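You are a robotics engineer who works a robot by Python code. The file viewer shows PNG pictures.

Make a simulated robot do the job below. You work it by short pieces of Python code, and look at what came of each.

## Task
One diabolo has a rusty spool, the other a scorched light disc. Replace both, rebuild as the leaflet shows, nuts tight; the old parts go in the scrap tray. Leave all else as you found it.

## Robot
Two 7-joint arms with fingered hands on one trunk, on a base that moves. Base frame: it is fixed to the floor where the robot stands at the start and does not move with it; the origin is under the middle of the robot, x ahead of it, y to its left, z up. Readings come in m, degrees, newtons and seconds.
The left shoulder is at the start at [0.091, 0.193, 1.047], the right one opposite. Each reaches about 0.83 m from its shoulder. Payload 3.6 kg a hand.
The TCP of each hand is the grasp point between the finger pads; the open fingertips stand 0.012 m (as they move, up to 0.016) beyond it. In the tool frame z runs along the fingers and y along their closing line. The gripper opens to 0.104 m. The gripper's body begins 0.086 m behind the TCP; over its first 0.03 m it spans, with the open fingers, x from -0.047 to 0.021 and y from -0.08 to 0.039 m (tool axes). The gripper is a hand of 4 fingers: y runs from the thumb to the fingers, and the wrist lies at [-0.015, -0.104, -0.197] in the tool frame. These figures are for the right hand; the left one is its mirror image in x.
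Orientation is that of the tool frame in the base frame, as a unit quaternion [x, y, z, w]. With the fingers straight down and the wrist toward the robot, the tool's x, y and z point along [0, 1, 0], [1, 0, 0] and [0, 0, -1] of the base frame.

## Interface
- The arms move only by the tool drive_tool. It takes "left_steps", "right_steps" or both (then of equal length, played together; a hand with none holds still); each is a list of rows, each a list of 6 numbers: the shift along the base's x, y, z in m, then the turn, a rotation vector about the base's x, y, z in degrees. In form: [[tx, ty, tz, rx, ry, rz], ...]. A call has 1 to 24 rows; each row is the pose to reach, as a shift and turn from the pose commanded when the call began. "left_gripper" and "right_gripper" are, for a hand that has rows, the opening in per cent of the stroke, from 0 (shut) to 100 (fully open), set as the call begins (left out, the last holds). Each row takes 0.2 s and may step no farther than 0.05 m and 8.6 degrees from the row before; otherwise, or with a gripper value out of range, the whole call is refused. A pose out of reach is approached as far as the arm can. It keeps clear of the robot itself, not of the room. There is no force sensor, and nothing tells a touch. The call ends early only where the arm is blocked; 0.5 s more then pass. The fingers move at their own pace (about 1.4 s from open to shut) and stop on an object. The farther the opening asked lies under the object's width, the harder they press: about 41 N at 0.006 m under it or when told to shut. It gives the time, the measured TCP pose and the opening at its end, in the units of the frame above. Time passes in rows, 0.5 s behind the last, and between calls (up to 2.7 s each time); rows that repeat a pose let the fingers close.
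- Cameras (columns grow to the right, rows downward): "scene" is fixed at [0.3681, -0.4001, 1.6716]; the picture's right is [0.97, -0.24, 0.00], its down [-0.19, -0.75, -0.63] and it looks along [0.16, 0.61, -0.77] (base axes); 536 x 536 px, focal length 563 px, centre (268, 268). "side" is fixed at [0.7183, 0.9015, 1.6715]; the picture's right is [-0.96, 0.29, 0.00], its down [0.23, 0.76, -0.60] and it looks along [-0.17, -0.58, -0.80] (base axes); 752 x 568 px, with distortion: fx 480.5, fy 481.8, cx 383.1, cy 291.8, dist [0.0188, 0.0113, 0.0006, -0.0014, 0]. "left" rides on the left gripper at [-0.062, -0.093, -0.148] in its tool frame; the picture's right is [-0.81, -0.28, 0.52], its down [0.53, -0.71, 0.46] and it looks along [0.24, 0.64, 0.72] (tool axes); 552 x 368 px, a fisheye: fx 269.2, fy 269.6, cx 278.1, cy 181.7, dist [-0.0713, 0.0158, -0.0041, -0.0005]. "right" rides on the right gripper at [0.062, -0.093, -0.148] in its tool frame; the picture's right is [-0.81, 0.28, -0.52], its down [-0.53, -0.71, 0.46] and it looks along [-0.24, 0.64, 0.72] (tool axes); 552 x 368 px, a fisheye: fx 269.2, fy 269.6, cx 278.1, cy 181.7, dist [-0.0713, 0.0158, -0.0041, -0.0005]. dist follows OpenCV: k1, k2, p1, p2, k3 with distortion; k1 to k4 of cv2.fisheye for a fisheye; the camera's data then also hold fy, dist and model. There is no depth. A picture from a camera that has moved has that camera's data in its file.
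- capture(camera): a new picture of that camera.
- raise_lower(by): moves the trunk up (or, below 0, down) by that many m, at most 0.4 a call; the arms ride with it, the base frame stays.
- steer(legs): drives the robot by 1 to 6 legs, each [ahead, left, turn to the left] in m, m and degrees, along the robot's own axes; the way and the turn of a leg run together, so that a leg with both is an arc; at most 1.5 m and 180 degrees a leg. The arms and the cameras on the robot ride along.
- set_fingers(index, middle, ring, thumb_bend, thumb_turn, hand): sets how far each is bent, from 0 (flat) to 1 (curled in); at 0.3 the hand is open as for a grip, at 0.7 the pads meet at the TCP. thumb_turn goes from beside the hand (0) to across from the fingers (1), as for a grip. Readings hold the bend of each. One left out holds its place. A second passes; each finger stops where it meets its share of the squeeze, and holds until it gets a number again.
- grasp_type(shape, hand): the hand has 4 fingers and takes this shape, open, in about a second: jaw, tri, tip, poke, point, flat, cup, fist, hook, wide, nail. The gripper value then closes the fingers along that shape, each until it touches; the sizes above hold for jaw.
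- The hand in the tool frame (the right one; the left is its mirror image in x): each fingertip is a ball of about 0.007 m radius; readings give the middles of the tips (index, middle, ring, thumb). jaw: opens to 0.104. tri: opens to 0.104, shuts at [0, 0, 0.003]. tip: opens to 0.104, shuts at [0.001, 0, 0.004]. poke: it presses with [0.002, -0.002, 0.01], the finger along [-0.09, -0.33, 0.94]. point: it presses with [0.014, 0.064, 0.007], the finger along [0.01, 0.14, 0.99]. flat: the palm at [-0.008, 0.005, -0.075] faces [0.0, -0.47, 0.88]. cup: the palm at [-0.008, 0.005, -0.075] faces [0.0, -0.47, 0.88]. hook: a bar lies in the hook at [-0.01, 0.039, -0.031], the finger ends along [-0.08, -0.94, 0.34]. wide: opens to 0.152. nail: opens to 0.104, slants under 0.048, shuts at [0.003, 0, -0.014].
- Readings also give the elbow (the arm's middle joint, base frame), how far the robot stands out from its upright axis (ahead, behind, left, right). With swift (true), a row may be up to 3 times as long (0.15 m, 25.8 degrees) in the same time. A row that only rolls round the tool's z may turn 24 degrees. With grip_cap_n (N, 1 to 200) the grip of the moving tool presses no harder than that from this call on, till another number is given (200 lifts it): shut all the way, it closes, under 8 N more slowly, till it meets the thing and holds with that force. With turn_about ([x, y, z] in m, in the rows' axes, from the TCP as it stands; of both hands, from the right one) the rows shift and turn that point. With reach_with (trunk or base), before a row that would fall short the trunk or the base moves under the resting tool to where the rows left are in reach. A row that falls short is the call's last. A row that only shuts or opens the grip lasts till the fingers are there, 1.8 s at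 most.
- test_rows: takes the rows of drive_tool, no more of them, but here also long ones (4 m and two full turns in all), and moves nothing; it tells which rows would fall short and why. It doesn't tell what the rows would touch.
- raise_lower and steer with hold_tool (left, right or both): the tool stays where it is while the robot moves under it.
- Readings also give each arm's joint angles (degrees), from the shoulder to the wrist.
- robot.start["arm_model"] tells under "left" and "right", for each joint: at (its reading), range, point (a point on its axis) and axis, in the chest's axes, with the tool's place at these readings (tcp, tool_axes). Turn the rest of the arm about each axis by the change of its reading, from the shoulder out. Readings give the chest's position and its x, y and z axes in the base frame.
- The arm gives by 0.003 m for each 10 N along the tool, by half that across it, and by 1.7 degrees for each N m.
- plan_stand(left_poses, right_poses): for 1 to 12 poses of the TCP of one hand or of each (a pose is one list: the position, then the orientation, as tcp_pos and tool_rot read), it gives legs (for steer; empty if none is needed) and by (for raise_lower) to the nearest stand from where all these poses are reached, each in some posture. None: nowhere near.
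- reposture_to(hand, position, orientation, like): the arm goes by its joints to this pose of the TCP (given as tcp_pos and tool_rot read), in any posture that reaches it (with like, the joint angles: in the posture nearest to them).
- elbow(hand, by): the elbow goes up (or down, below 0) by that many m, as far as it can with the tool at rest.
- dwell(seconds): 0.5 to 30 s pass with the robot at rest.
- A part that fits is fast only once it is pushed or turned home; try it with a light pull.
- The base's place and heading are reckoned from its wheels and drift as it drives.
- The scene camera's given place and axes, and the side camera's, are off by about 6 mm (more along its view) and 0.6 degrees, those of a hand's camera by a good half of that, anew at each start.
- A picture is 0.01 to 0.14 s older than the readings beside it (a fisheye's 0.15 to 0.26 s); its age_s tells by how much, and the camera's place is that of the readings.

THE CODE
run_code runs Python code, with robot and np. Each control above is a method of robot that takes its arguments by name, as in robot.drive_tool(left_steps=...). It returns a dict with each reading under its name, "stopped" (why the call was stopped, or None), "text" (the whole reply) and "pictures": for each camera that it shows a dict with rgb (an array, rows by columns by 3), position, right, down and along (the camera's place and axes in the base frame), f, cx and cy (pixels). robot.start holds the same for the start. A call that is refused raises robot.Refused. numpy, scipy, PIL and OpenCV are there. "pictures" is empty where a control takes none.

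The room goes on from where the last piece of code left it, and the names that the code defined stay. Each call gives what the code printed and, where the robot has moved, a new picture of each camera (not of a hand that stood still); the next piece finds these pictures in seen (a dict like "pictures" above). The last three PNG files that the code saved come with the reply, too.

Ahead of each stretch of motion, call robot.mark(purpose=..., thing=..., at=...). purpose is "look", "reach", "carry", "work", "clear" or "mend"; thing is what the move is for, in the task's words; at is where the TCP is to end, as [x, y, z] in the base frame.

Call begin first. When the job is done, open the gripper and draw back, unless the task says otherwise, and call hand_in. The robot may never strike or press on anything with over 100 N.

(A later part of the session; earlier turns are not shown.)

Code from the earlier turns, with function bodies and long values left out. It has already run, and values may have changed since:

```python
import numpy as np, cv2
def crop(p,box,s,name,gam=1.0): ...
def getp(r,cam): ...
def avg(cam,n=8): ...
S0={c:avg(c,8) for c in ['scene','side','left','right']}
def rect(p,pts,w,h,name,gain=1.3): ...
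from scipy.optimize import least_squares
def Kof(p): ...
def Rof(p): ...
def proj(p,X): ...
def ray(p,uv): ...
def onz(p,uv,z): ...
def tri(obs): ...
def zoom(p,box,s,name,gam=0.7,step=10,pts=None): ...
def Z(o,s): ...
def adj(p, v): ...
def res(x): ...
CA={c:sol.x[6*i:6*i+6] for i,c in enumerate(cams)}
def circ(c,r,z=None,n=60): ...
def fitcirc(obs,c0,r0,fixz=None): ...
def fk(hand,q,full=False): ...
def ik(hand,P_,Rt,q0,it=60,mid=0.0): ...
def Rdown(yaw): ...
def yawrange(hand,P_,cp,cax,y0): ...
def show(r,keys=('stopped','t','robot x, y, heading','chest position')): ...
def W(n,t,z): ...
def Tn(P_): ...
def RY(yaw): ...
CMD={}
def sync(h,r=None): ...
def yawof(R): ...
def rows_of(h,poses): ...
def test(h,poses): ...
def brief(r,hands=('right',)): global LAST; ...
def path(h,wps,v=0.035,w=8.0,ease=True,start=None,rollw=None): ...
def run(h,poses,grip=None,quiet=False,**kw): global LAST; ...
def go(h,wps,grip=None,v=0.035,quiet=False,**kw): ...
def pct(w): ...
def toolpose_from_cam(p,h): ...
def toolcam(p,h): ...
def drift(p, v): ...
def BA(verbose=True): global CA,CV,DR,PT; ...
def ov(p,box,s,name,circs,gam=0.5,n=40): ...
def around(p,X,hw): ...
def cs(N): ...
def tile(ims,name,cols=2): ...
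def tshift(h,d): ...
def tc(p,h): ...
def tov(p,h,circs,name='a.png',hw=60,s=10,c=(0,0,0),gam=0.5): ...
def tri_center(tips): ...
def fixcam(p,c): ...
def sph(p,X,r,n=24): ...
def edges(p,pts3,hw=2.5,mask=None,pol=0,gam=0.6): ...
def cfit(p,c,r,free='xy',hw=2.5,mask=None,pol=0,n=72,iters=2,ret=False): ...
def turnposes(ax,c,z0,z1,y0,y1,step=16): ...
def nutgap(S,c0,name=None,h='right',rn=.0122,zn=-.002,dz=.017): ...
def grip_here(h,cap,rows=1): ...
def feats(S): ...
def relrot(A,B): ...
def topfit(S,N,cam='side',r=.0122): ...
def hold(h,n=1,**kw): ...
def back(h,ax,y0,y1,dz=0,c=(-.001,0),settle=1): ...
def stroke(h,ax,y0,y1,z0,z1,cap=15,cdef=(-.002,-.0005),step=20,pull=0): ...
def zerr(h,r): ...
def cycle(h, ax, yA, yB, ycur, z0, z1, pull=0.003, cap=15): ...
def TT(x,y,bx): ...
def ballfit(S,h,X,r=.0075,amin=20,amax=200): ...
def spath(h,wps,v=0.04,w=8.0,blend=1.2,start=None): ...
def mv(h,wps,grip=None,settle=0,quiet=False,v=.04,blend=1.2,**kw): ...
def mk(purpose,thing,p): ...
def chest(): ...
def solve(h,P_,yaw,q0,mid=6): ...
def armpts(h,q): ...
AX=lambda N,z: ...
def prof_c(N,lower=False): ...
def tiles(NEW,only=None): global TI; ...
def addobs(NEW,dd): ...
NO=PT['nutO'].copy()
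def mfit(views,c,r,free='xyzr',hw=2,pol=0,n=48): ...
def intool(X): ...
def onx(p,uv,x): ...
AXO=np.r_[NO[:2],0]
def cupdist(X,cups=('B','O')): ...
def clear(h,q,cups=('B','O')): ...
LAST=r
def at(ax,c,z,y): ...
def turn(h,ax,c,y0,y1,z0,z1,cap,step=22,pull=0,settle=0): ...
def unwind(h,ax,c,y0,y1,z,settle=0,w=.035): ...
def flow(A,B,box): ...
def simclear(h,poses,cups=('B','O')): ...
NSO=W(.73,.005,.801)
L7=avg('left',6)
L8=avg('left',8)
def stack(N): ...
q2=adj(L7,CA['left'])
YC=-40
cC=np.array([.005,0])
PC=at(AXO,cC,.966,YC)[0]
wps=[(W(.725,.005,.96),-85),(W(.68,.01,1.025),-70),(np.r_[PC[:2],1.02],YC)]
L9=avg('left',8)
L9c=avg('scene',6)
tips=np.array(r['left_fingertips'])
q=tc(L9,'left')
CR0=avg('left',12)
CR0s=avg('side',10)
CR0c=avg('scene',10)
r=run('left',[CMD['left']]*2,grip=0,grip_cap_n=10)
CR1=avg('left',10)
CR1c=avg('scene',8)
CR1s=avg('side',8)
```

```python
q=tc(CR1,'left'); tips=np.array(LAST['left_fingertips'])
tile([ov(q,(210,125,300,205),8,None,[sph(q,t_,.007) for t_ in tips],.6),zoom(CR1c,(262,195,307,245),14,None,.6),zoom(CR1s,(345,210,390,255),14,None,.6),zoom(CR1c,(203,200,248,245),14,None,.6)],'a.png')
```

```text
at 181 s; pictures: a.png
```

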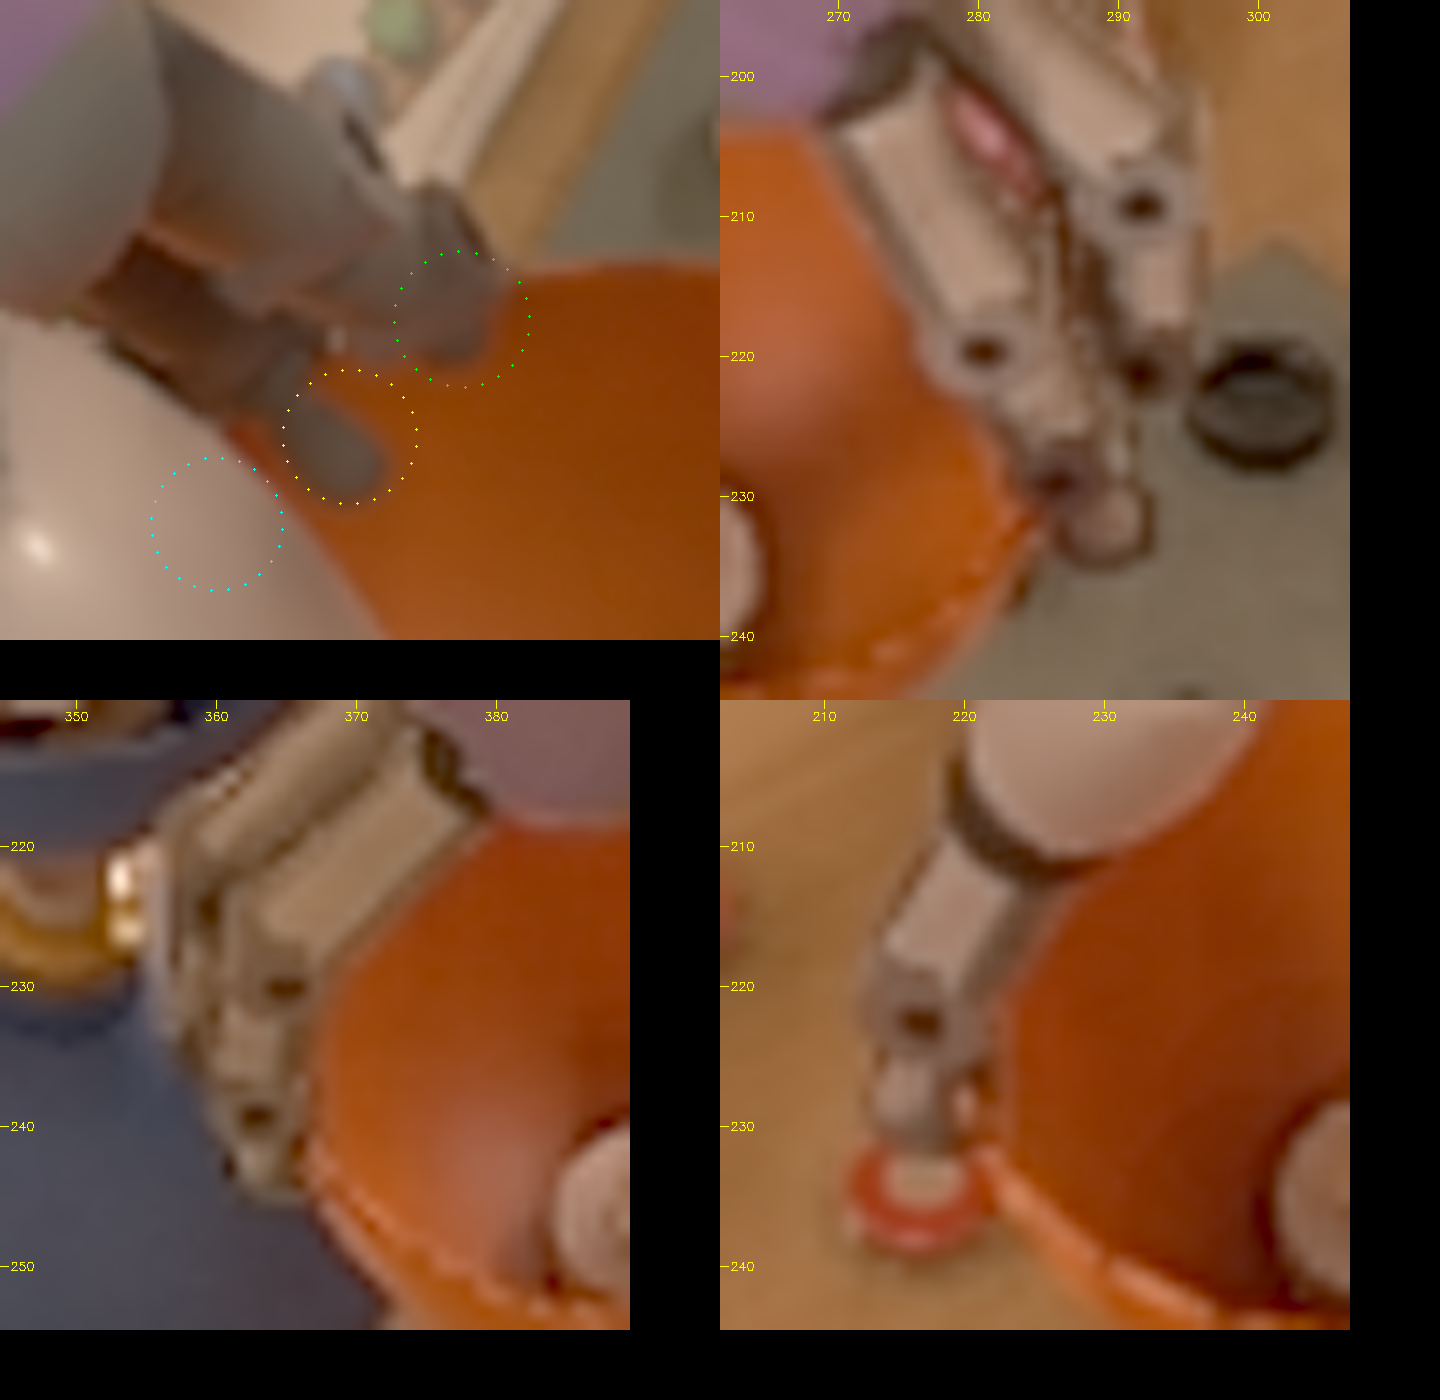

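```python
p1=tshift('left',[-.0068,.002,0])
r=run('left',[(p1,RY(YC))]*2,quiet=True)
CR2=avg('left',10); CR2c=avg('scene',8); CR2s=avg('side',8)
print(r['left_fingertips']); print('washer',flow(CR1,CR2,(275,225,320,272)),'rim',flow(CR1,CR2,(285,150,345,190)),'scene cup',flow(CR0c,CR2c,(240,228,270,256)),'waist',flow(CR0c,CR2c,(243,254,268,270)),'side',flow(CR0s,CR2s,(380,238,404,260)))
mk('carry','upper cup of the orange diabolo',p1+[0,0,.06])
r=mv('left',[(p1+[0,0,.008],YC,.004)],settle=1,quiet=True); print(zerr('left',r))
CR3=avg('left',10); CR3c=avg('scene',8); CR3s=avg('side',8)
print(r['left_fingertips']); print('rim',flow(CR2,CR3,(285,150,345,190)),'scene cup',flow(CR0c,CR3c,(240,228,270,256)),'waist',flow(CR0c,CR3c,(243,257,268,270)),'side',flow(CR0s,CR3s,(380,238,404,260)))
tile([zoom(S,(255,205,345,295),8,None,.6,step=0) for S in(CR2,CR3)]+[zoom(S,(215,215,295,285),8,None,.6) for S in(CR2c,CR3c)],'a.png')
```

```text
[[-0.0065, 0.0589, 0.0026], [0.0116, 0.0572, 0.0042], [0.0269, 0.0553, 0.0011], [-0.0026, -0.0602, 0.0002]]
washer [-0.16 -0.38] rim [-1.    0.23] scene cup [0.02 0.1 ] waist [0.08 0.03] side [ 0.23 -0.03]
(np.float64(-1.3), np.float64(-1.7))
[[-0.0065, 0.0589, 0.0026], [0.0116, 0.0572, 0.0042], [0.0269, 0.0553, 0.0011], [-0.0026, -0.0602, 0.0002]]
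rim [1.12 2.09] scene cup [ 0.11 -2.89] waist [-0.03 -0.36] side [ 0.07 -1.99]
at 183 s; pictures: scene, left, side, a.png
```

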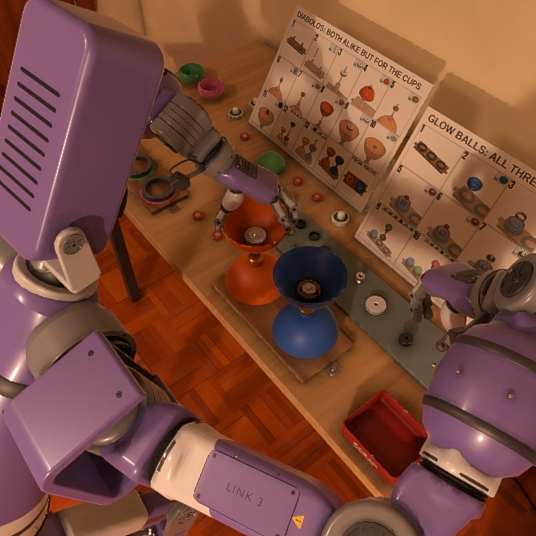

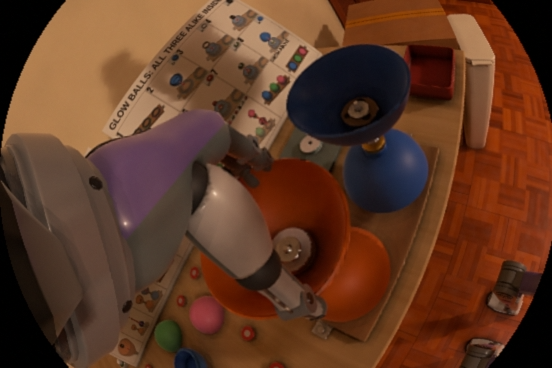

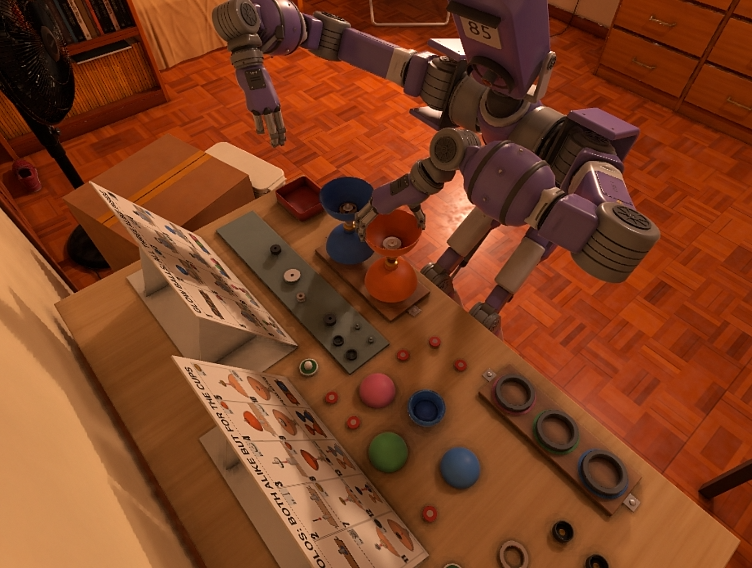

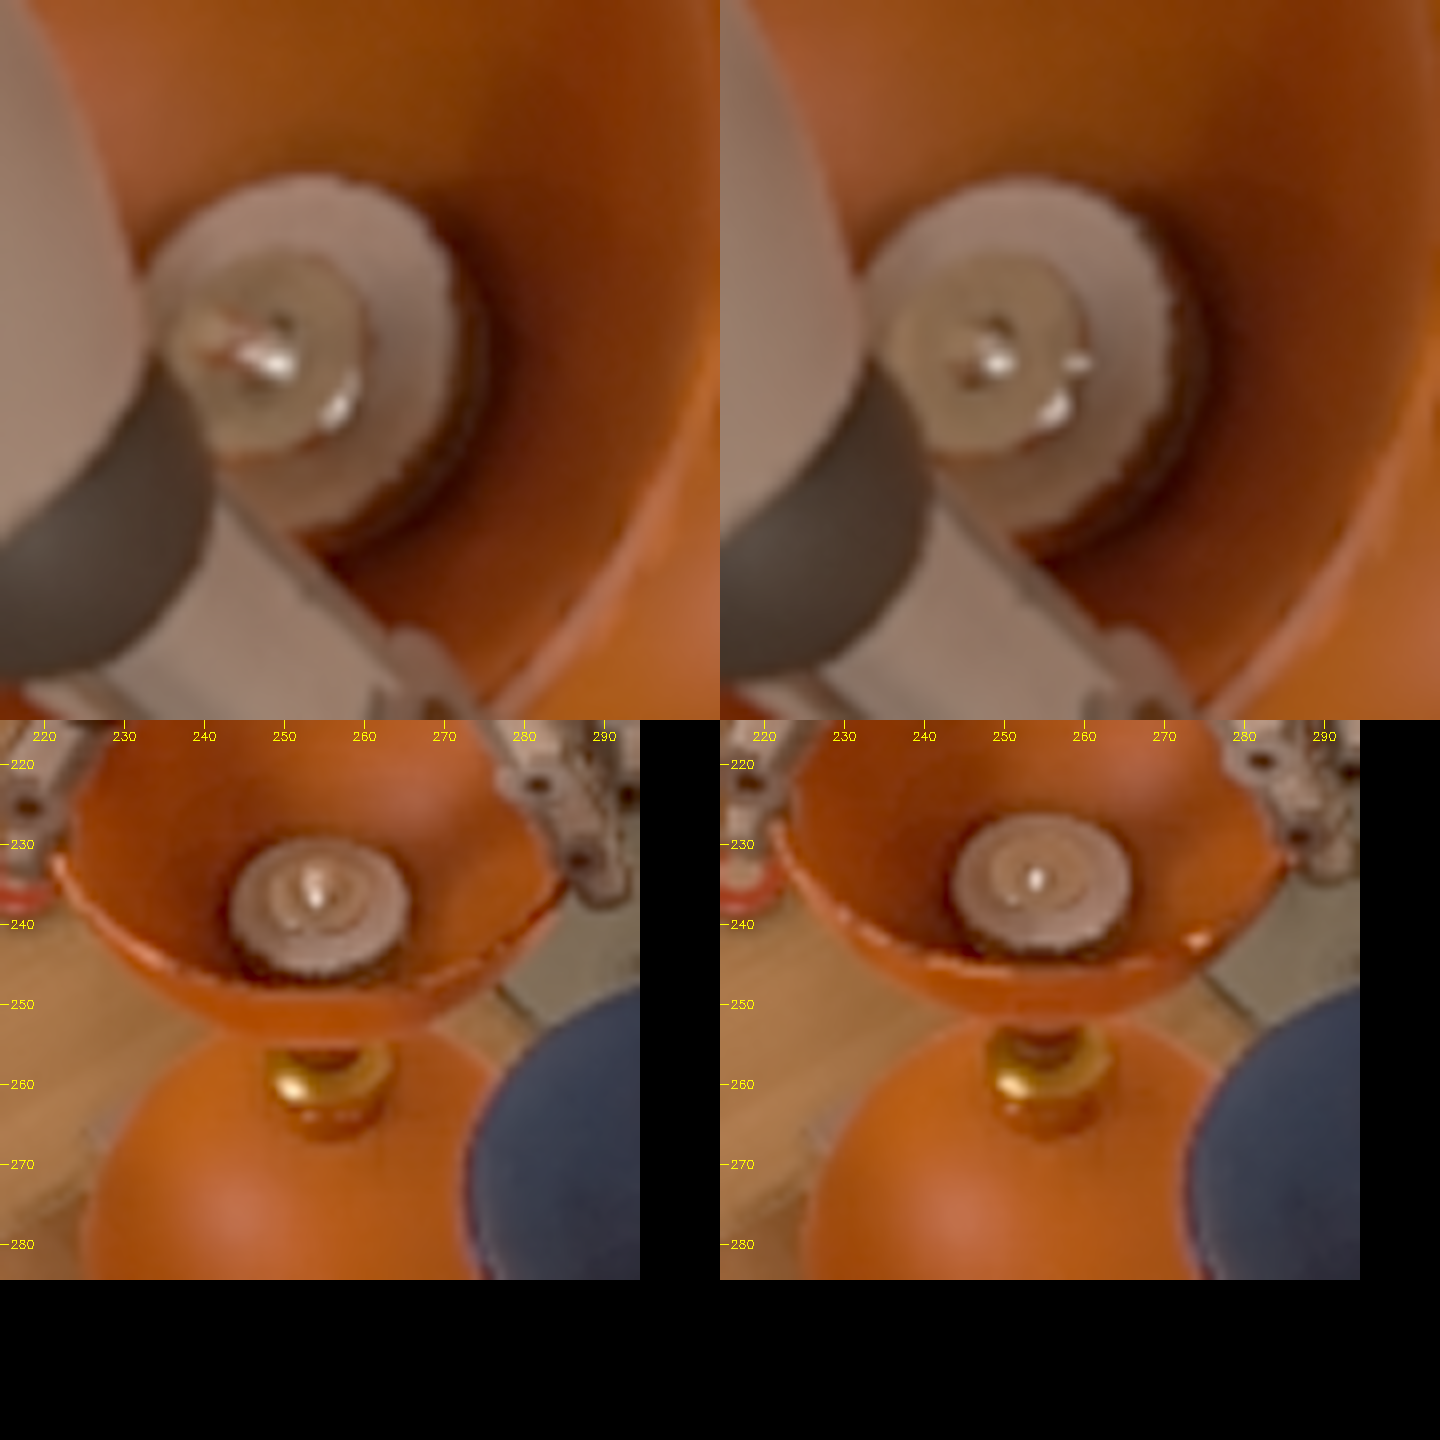

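```python
PCUP=p1.copy()
r=mv('left',[(PCUP+[0,0,.046],YC,.007)],settle=1); print(zerr('left',r))
CR4=avg('left',10); CR4c=avg('scene',10); CR4s=avg('side',10)
print('disc in hand',flow(CR2,CR4,(285,222,318,272)),'scene waist',flow(CR0c,CR4c,(243,257,268,270)))
tile([zoom(S,(255,205,345,295),8,None,.6,step=0) for S in(CR2,CR4)]+[zoom(CR4c,(215,195,295,285),8,None,.6),zoom(CR4s,(355,200,435,290),8,None,.6)],'a.png')
```

```text
t=184.3 stopped=None
 left: T=[0.564  0.0137 1.0115] yaw=-39.9 err(mm,T)=[ 2.3  0.8 -1. ] roterr=[-0.11 -0.03  0.13] w=0.1079 q=[147.7, 40.5, -83.9, 124.1, 88.8, -71.7, 49.4] elbow=[0.4499 0.3767 1.1627]
   tips=[[-0.0065, 0.0589, 0.0026], [0.0132, 0.0573, 0.0037], [0.0276, 0.0556, -0.0005], [-0.0016, -0.0607, 0.0003]] bend=[0.3, 0.32, 0.33, 0.38, 0.96]
(np.float64(-1.0), np.float64(-0.7))
disc in hand [-1.18  0.89] scene waist [-0.02 -0.18]
at 184 s; pictures: scene, left, side, a.png
```

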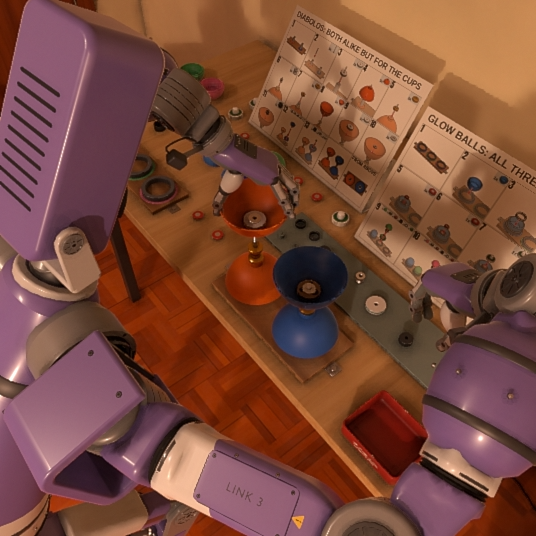

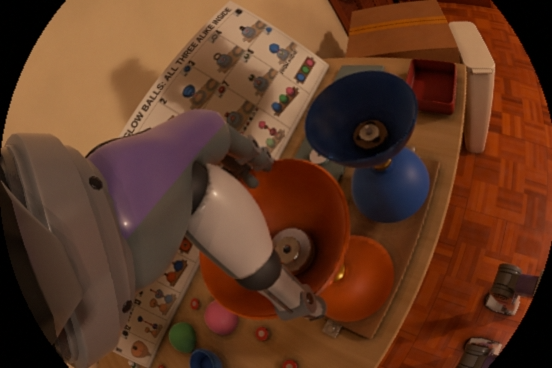

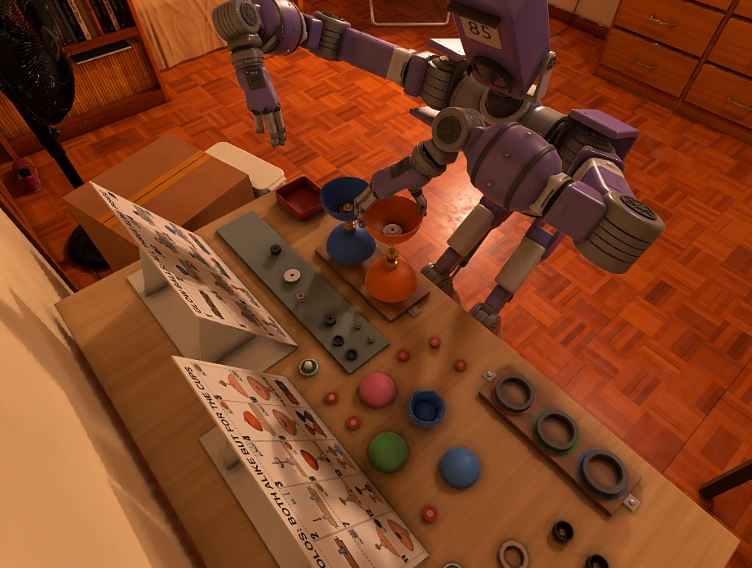

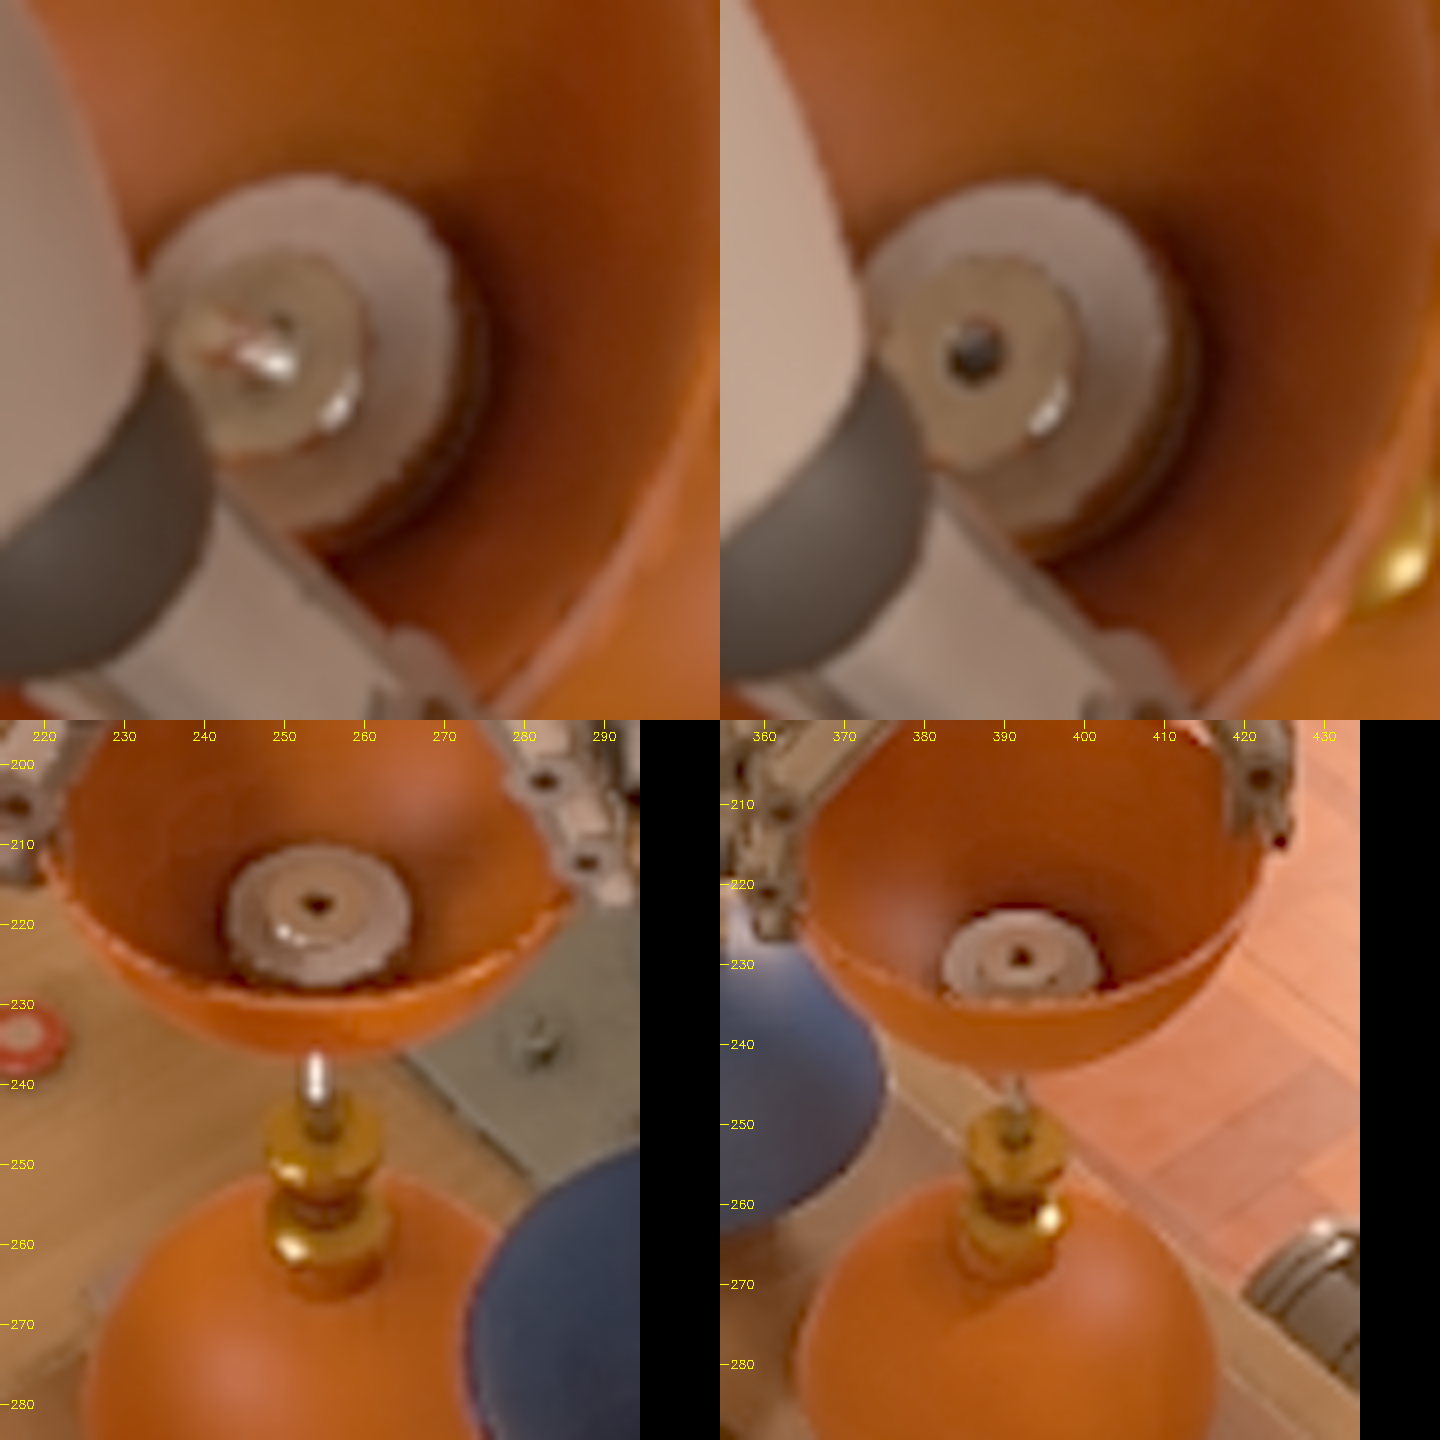

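```python
HOLD=W(.55,.235,1.03)
mk('carry','upper cup of the orange diabolo',HOLD)
r=mv('left',[(PCUP+[0,0,.064],YC,.01),(HOLD,YC,.03)],settle=1,blend=2.0)
CR5=avg('left',8); Dc=avg('scene',10); Ds=avg('side',10); Dr=avg('right',8)
print('disc in hand',flow(CR4,CR5,(285,222,318,272)))
vw=[(fixcam(Dc,'scene'),None),(fixcam(Ds,'side'),None),(adj(Dr,CA['right']),None),(adj(CR5,CA['left']),None)]
def stack(N): return [circ(AX(N,z),rr,n=30) for z,rr in[(.9475,.0025),(.910,.0125),(.905,.0125),(.886,.009),(.881,.013)]]
tile([ov(p,around(p,AX(NO,.915),hw),int(330/hw),None,stack(NO),.6) for (p,m),hw in zip(vw,(24,20,24,30))],'a.png')
```

```text
t=187.4 stopped=None
 left: T=[0.5505 0.2346 1.0297] yaw=-39.9 err(mm,T)=[ 0.5 -0.4 -0.3] roterr=[-0.22 -0.05  0.13] w=0.0445 q=[144.7, 78.8, -76.6, 123.3, 106.5, -78.0, 9.7] elbow=[0.296  0.4946 1.0938]
   tips=[[-0.0052, 0.0294, 0.0039], [0.0111, 0.0231, 0.0043], [0.0274, 0.031, 0.0001], [0.0001, -0.0321, 0.0026]] bend=[0.53, 0.58, 0.52, 0.51, 1.0]
disc in hand [-4.75 -4.32]
at 189 s; pictures: scene, left, side, a.png
```

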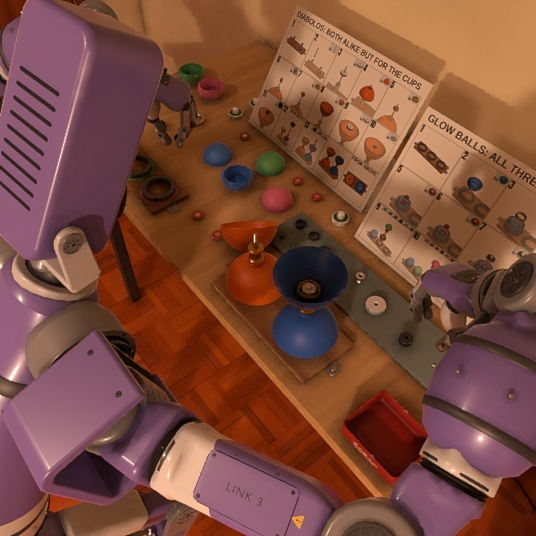

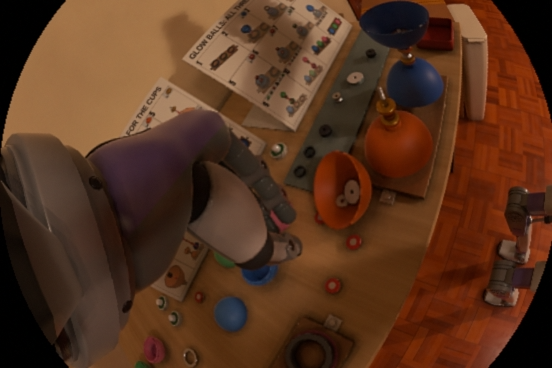

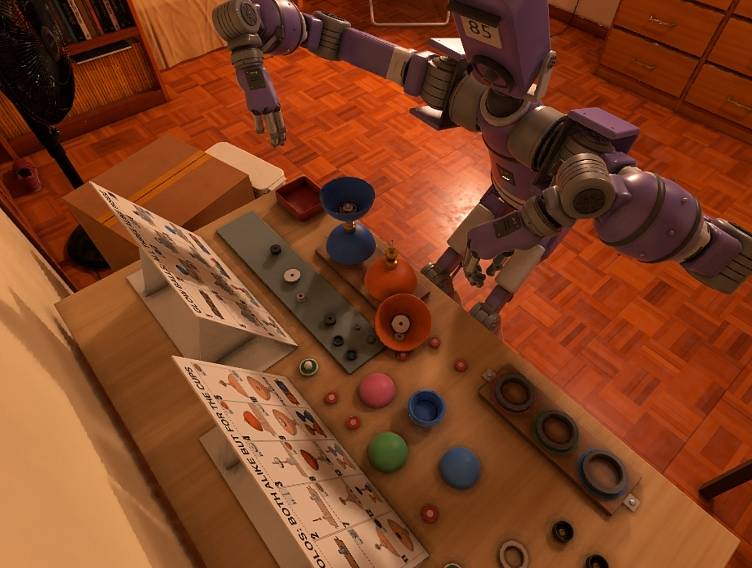

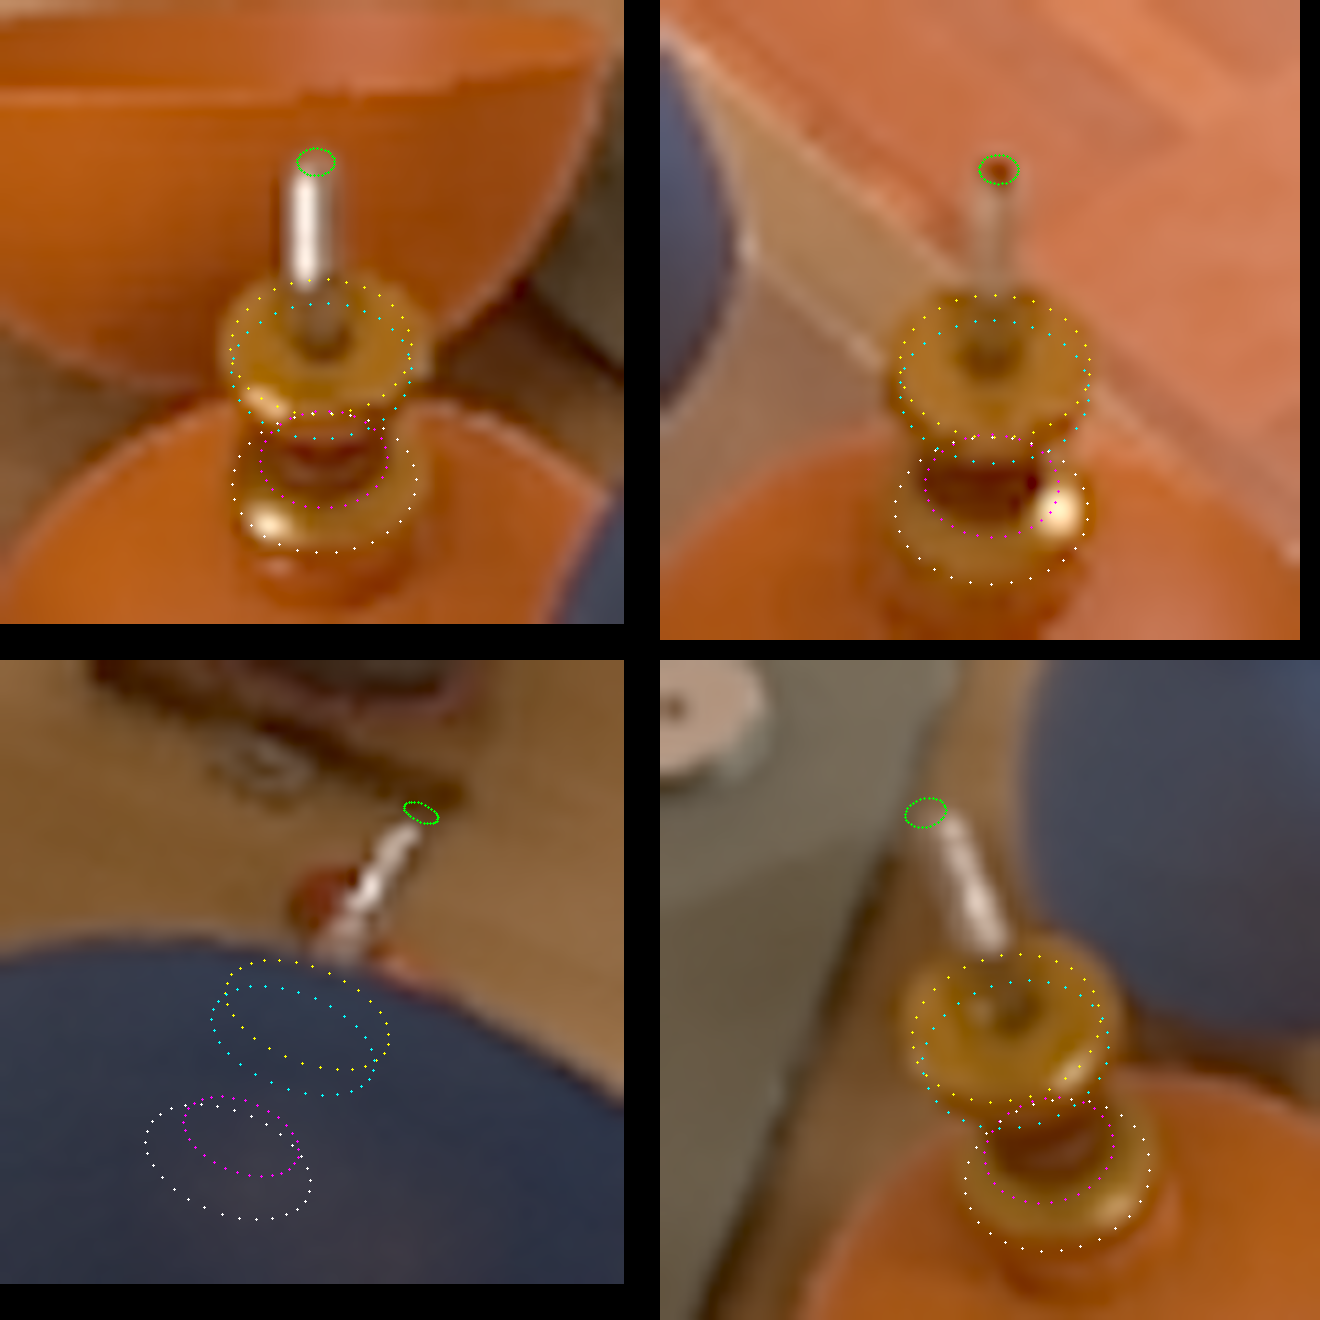

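```python
E1={c:avg(c,8) for c in('scene','side','left','right')}
print('cup moved since',flow(Ds,E1['side'],(375,290,435,352)),flow(CR5,E1['left'],(310,148,375,230)))
tile([zoom(E1['left'],(280,130,400,260),6,None,.6),zoom(E1['side'],(340,270,470,390),6,None,.6),zoom(E1['scene'],(185,165,335,285),5,None,.6),zoom(S0['side'],(340,270,470,390),6,None,.6)],'a.png')
zoom(E1['right'],(195,0,315,110),8,'b.png',.6)
```

```text
cup moved since [0. 0.] [-0.01 -0.01]
at 189 s; pictures: a.png, b.png
```

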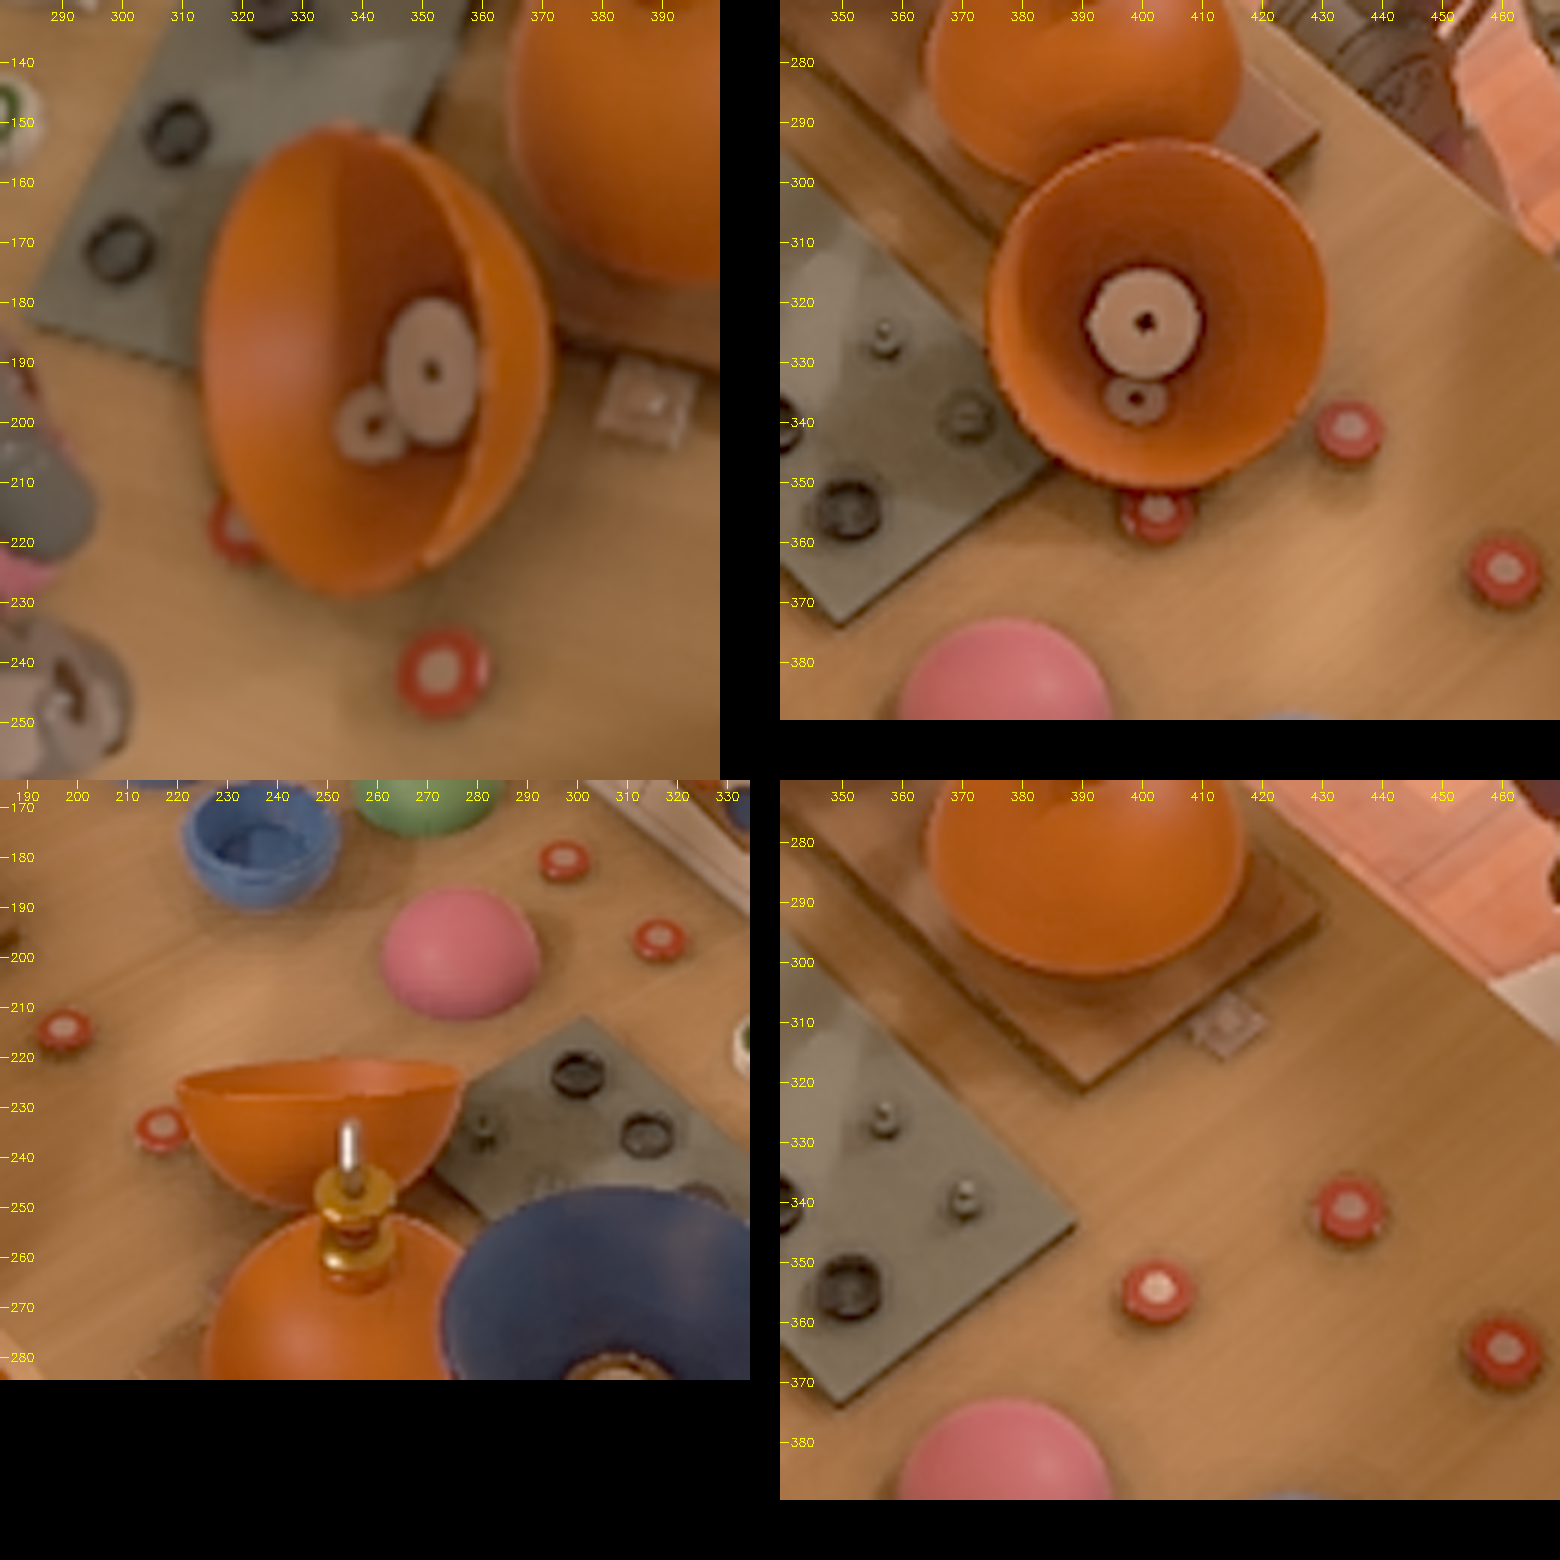

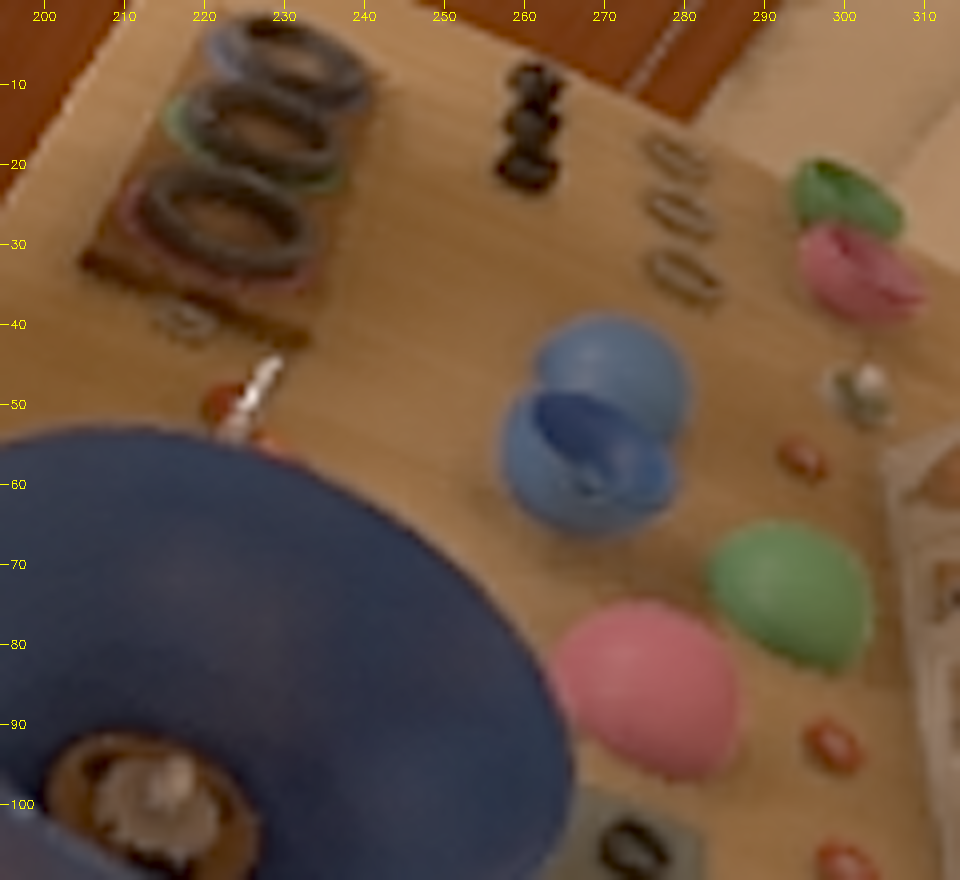

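```python
def basis(a):
    a=np.array(a,float); a/=np.linalg.norm(a); u=np.cross([0,0,1.],a) if abs(a[2])<.999 else np.cross([0,1.,0],a); u/=np.linalg.norm(u); return u,np.cross(a,u),a
def circ3(c,a,r,n=60):
    u,v,_=basis(a); t=np.linspace(0,2*np.pi,n,endpoint=False); return c+r*(np.outer(np.cos(t),u)+np.outer(np.sin(t),v))
def axof(x): 
    v=np.array([x[0],x[1],1.]); return v/np.linalg.norm(v)
def fit3(obs,c,a,r,freer=False):
    """obs: list of (cam, uv array)"""
    def f(x):
        ax=axof(x[3:5]); rr=x[5] if freer else r; out=[]
        for p,uv in obs:
            C=proj(p,circ3(x[:3],ax,rr,720)); A_=C; B_=np.roll(C,-1,0)
            for w in uv:
                i=np.argmin(((C-w)**2).sum(1)); t_=C[(i+1)%720]-C[i-1]; out.append(((w-C[i])[0]*t_[1]-(w-C[i])[1]*t_[0])/np.linalg.norm(t_))
        return np.array(out)
    s=least_squares(f,np.r_[c,a[0]/a[2],a[1]/a[2],r][:6 if freer else 5],loss='soft_l1',f_scale=.4,x_scale=[.001,.001,.001,.02,.02,.001][:6 if freer else 5],diff_step=1e-4)
    return s.x[:3],axof(s.x[3:5]),(s.x[5] if freer else r),np.median(np.abs(s.fun))
cl=adj(E1['left'],CA['left']); cs_=fixcam(E1['side'],'side'); cc=fixcam(E1['scene'],'scene')
za=Z((280,130),6); zb=Z((340,270),6); zc_=Z((185,165),5)
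obs=[(cl,np.array([za(*p) for p in[(200,370),(235,205),(335,122),(440,200),(485,350),(465,500),(345,597),(235,520)]])),
(cs_,np.array([zb(x-780,y) for x,y in[(985,320),(1040,190),(1160,138),(1280,190),(1329,310),(1280,435),(1160,490),(1040,440)]])),
(cc,np.array([zc_(x,y-780) for x,y in[(176,1084),(250,1066),(340,1057),(420,1060),(466,1072),(400,1092),(320,1099),(240,1097)]]))]
Cc,Ca,_,e=fit3(obs,W(.64,.14,.84),W(.3,.45,.83),.06); print(Tn(Cc),Tn(Ca),np.degrees(np.arccos(Ca[2])),np.degrees(np.arctan2(Tn(Ca)[1],Tn(Ca)[0])),e)
Xd,e=tri([(cl,za(431,371)),(cs_,zb(1146-780,321))]); print('disc',Tn(Xd),e,'in cup',[(Xd-Cc)@b for b in basis(Ca)])
Xw,e=tri([(cl,za(373,426)),(cs_,zb(1136-780,398))]); print('washer',Tn(Xw),e,'in cup',[(Xw-Cc)@b for b in basis(Ca)])
PROF=[(0,.06),(.01,.057),(.02,.053),(.03,.0475),(.04,.0405),(.05,.031),(.056,.02),(.058,.0135),(.064,.0135)]
cir=[circ3(Cc-Ca*d_,Ca,rr) for d_,rr in PROF]+[circ3(Xd,Ca,.0195)]
print('lowest',min(c[:,2].min() for c in cir))
tile([ov(cl,(280,130,400,260),6,None,cir,.6),ov(cs_,(340,270,470,390),6,None,cir,.6),ov(cc,(200,195,300,275),8,None,cir,.6)],'a.png')
```

```text
[0.6349 0.1329 0.8368] [0.3741 0.5017 0.78  ] 38.73989658787724 53.29134977463699 0.29639329223016075
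disc [0.6236 0.1161 0.8024] [array([-0.,  0.]), array([-0., -0.])] in cup [np.float64(-0.0009965082102209699), np.float64(-0.005753578800363125), np.float64(-0.039450179844082)]
washer [0.6415 0.1307 0.7871] [array([-0.,  0.]), array([-0., -0.])] in cup [np.float64(-0.006581904282115859), np.float64(-0.032775674579866854), np.float64(-0.03738858020168808)]
lowest 0.7783964165231904
at 189 s; pictures: a.png
```

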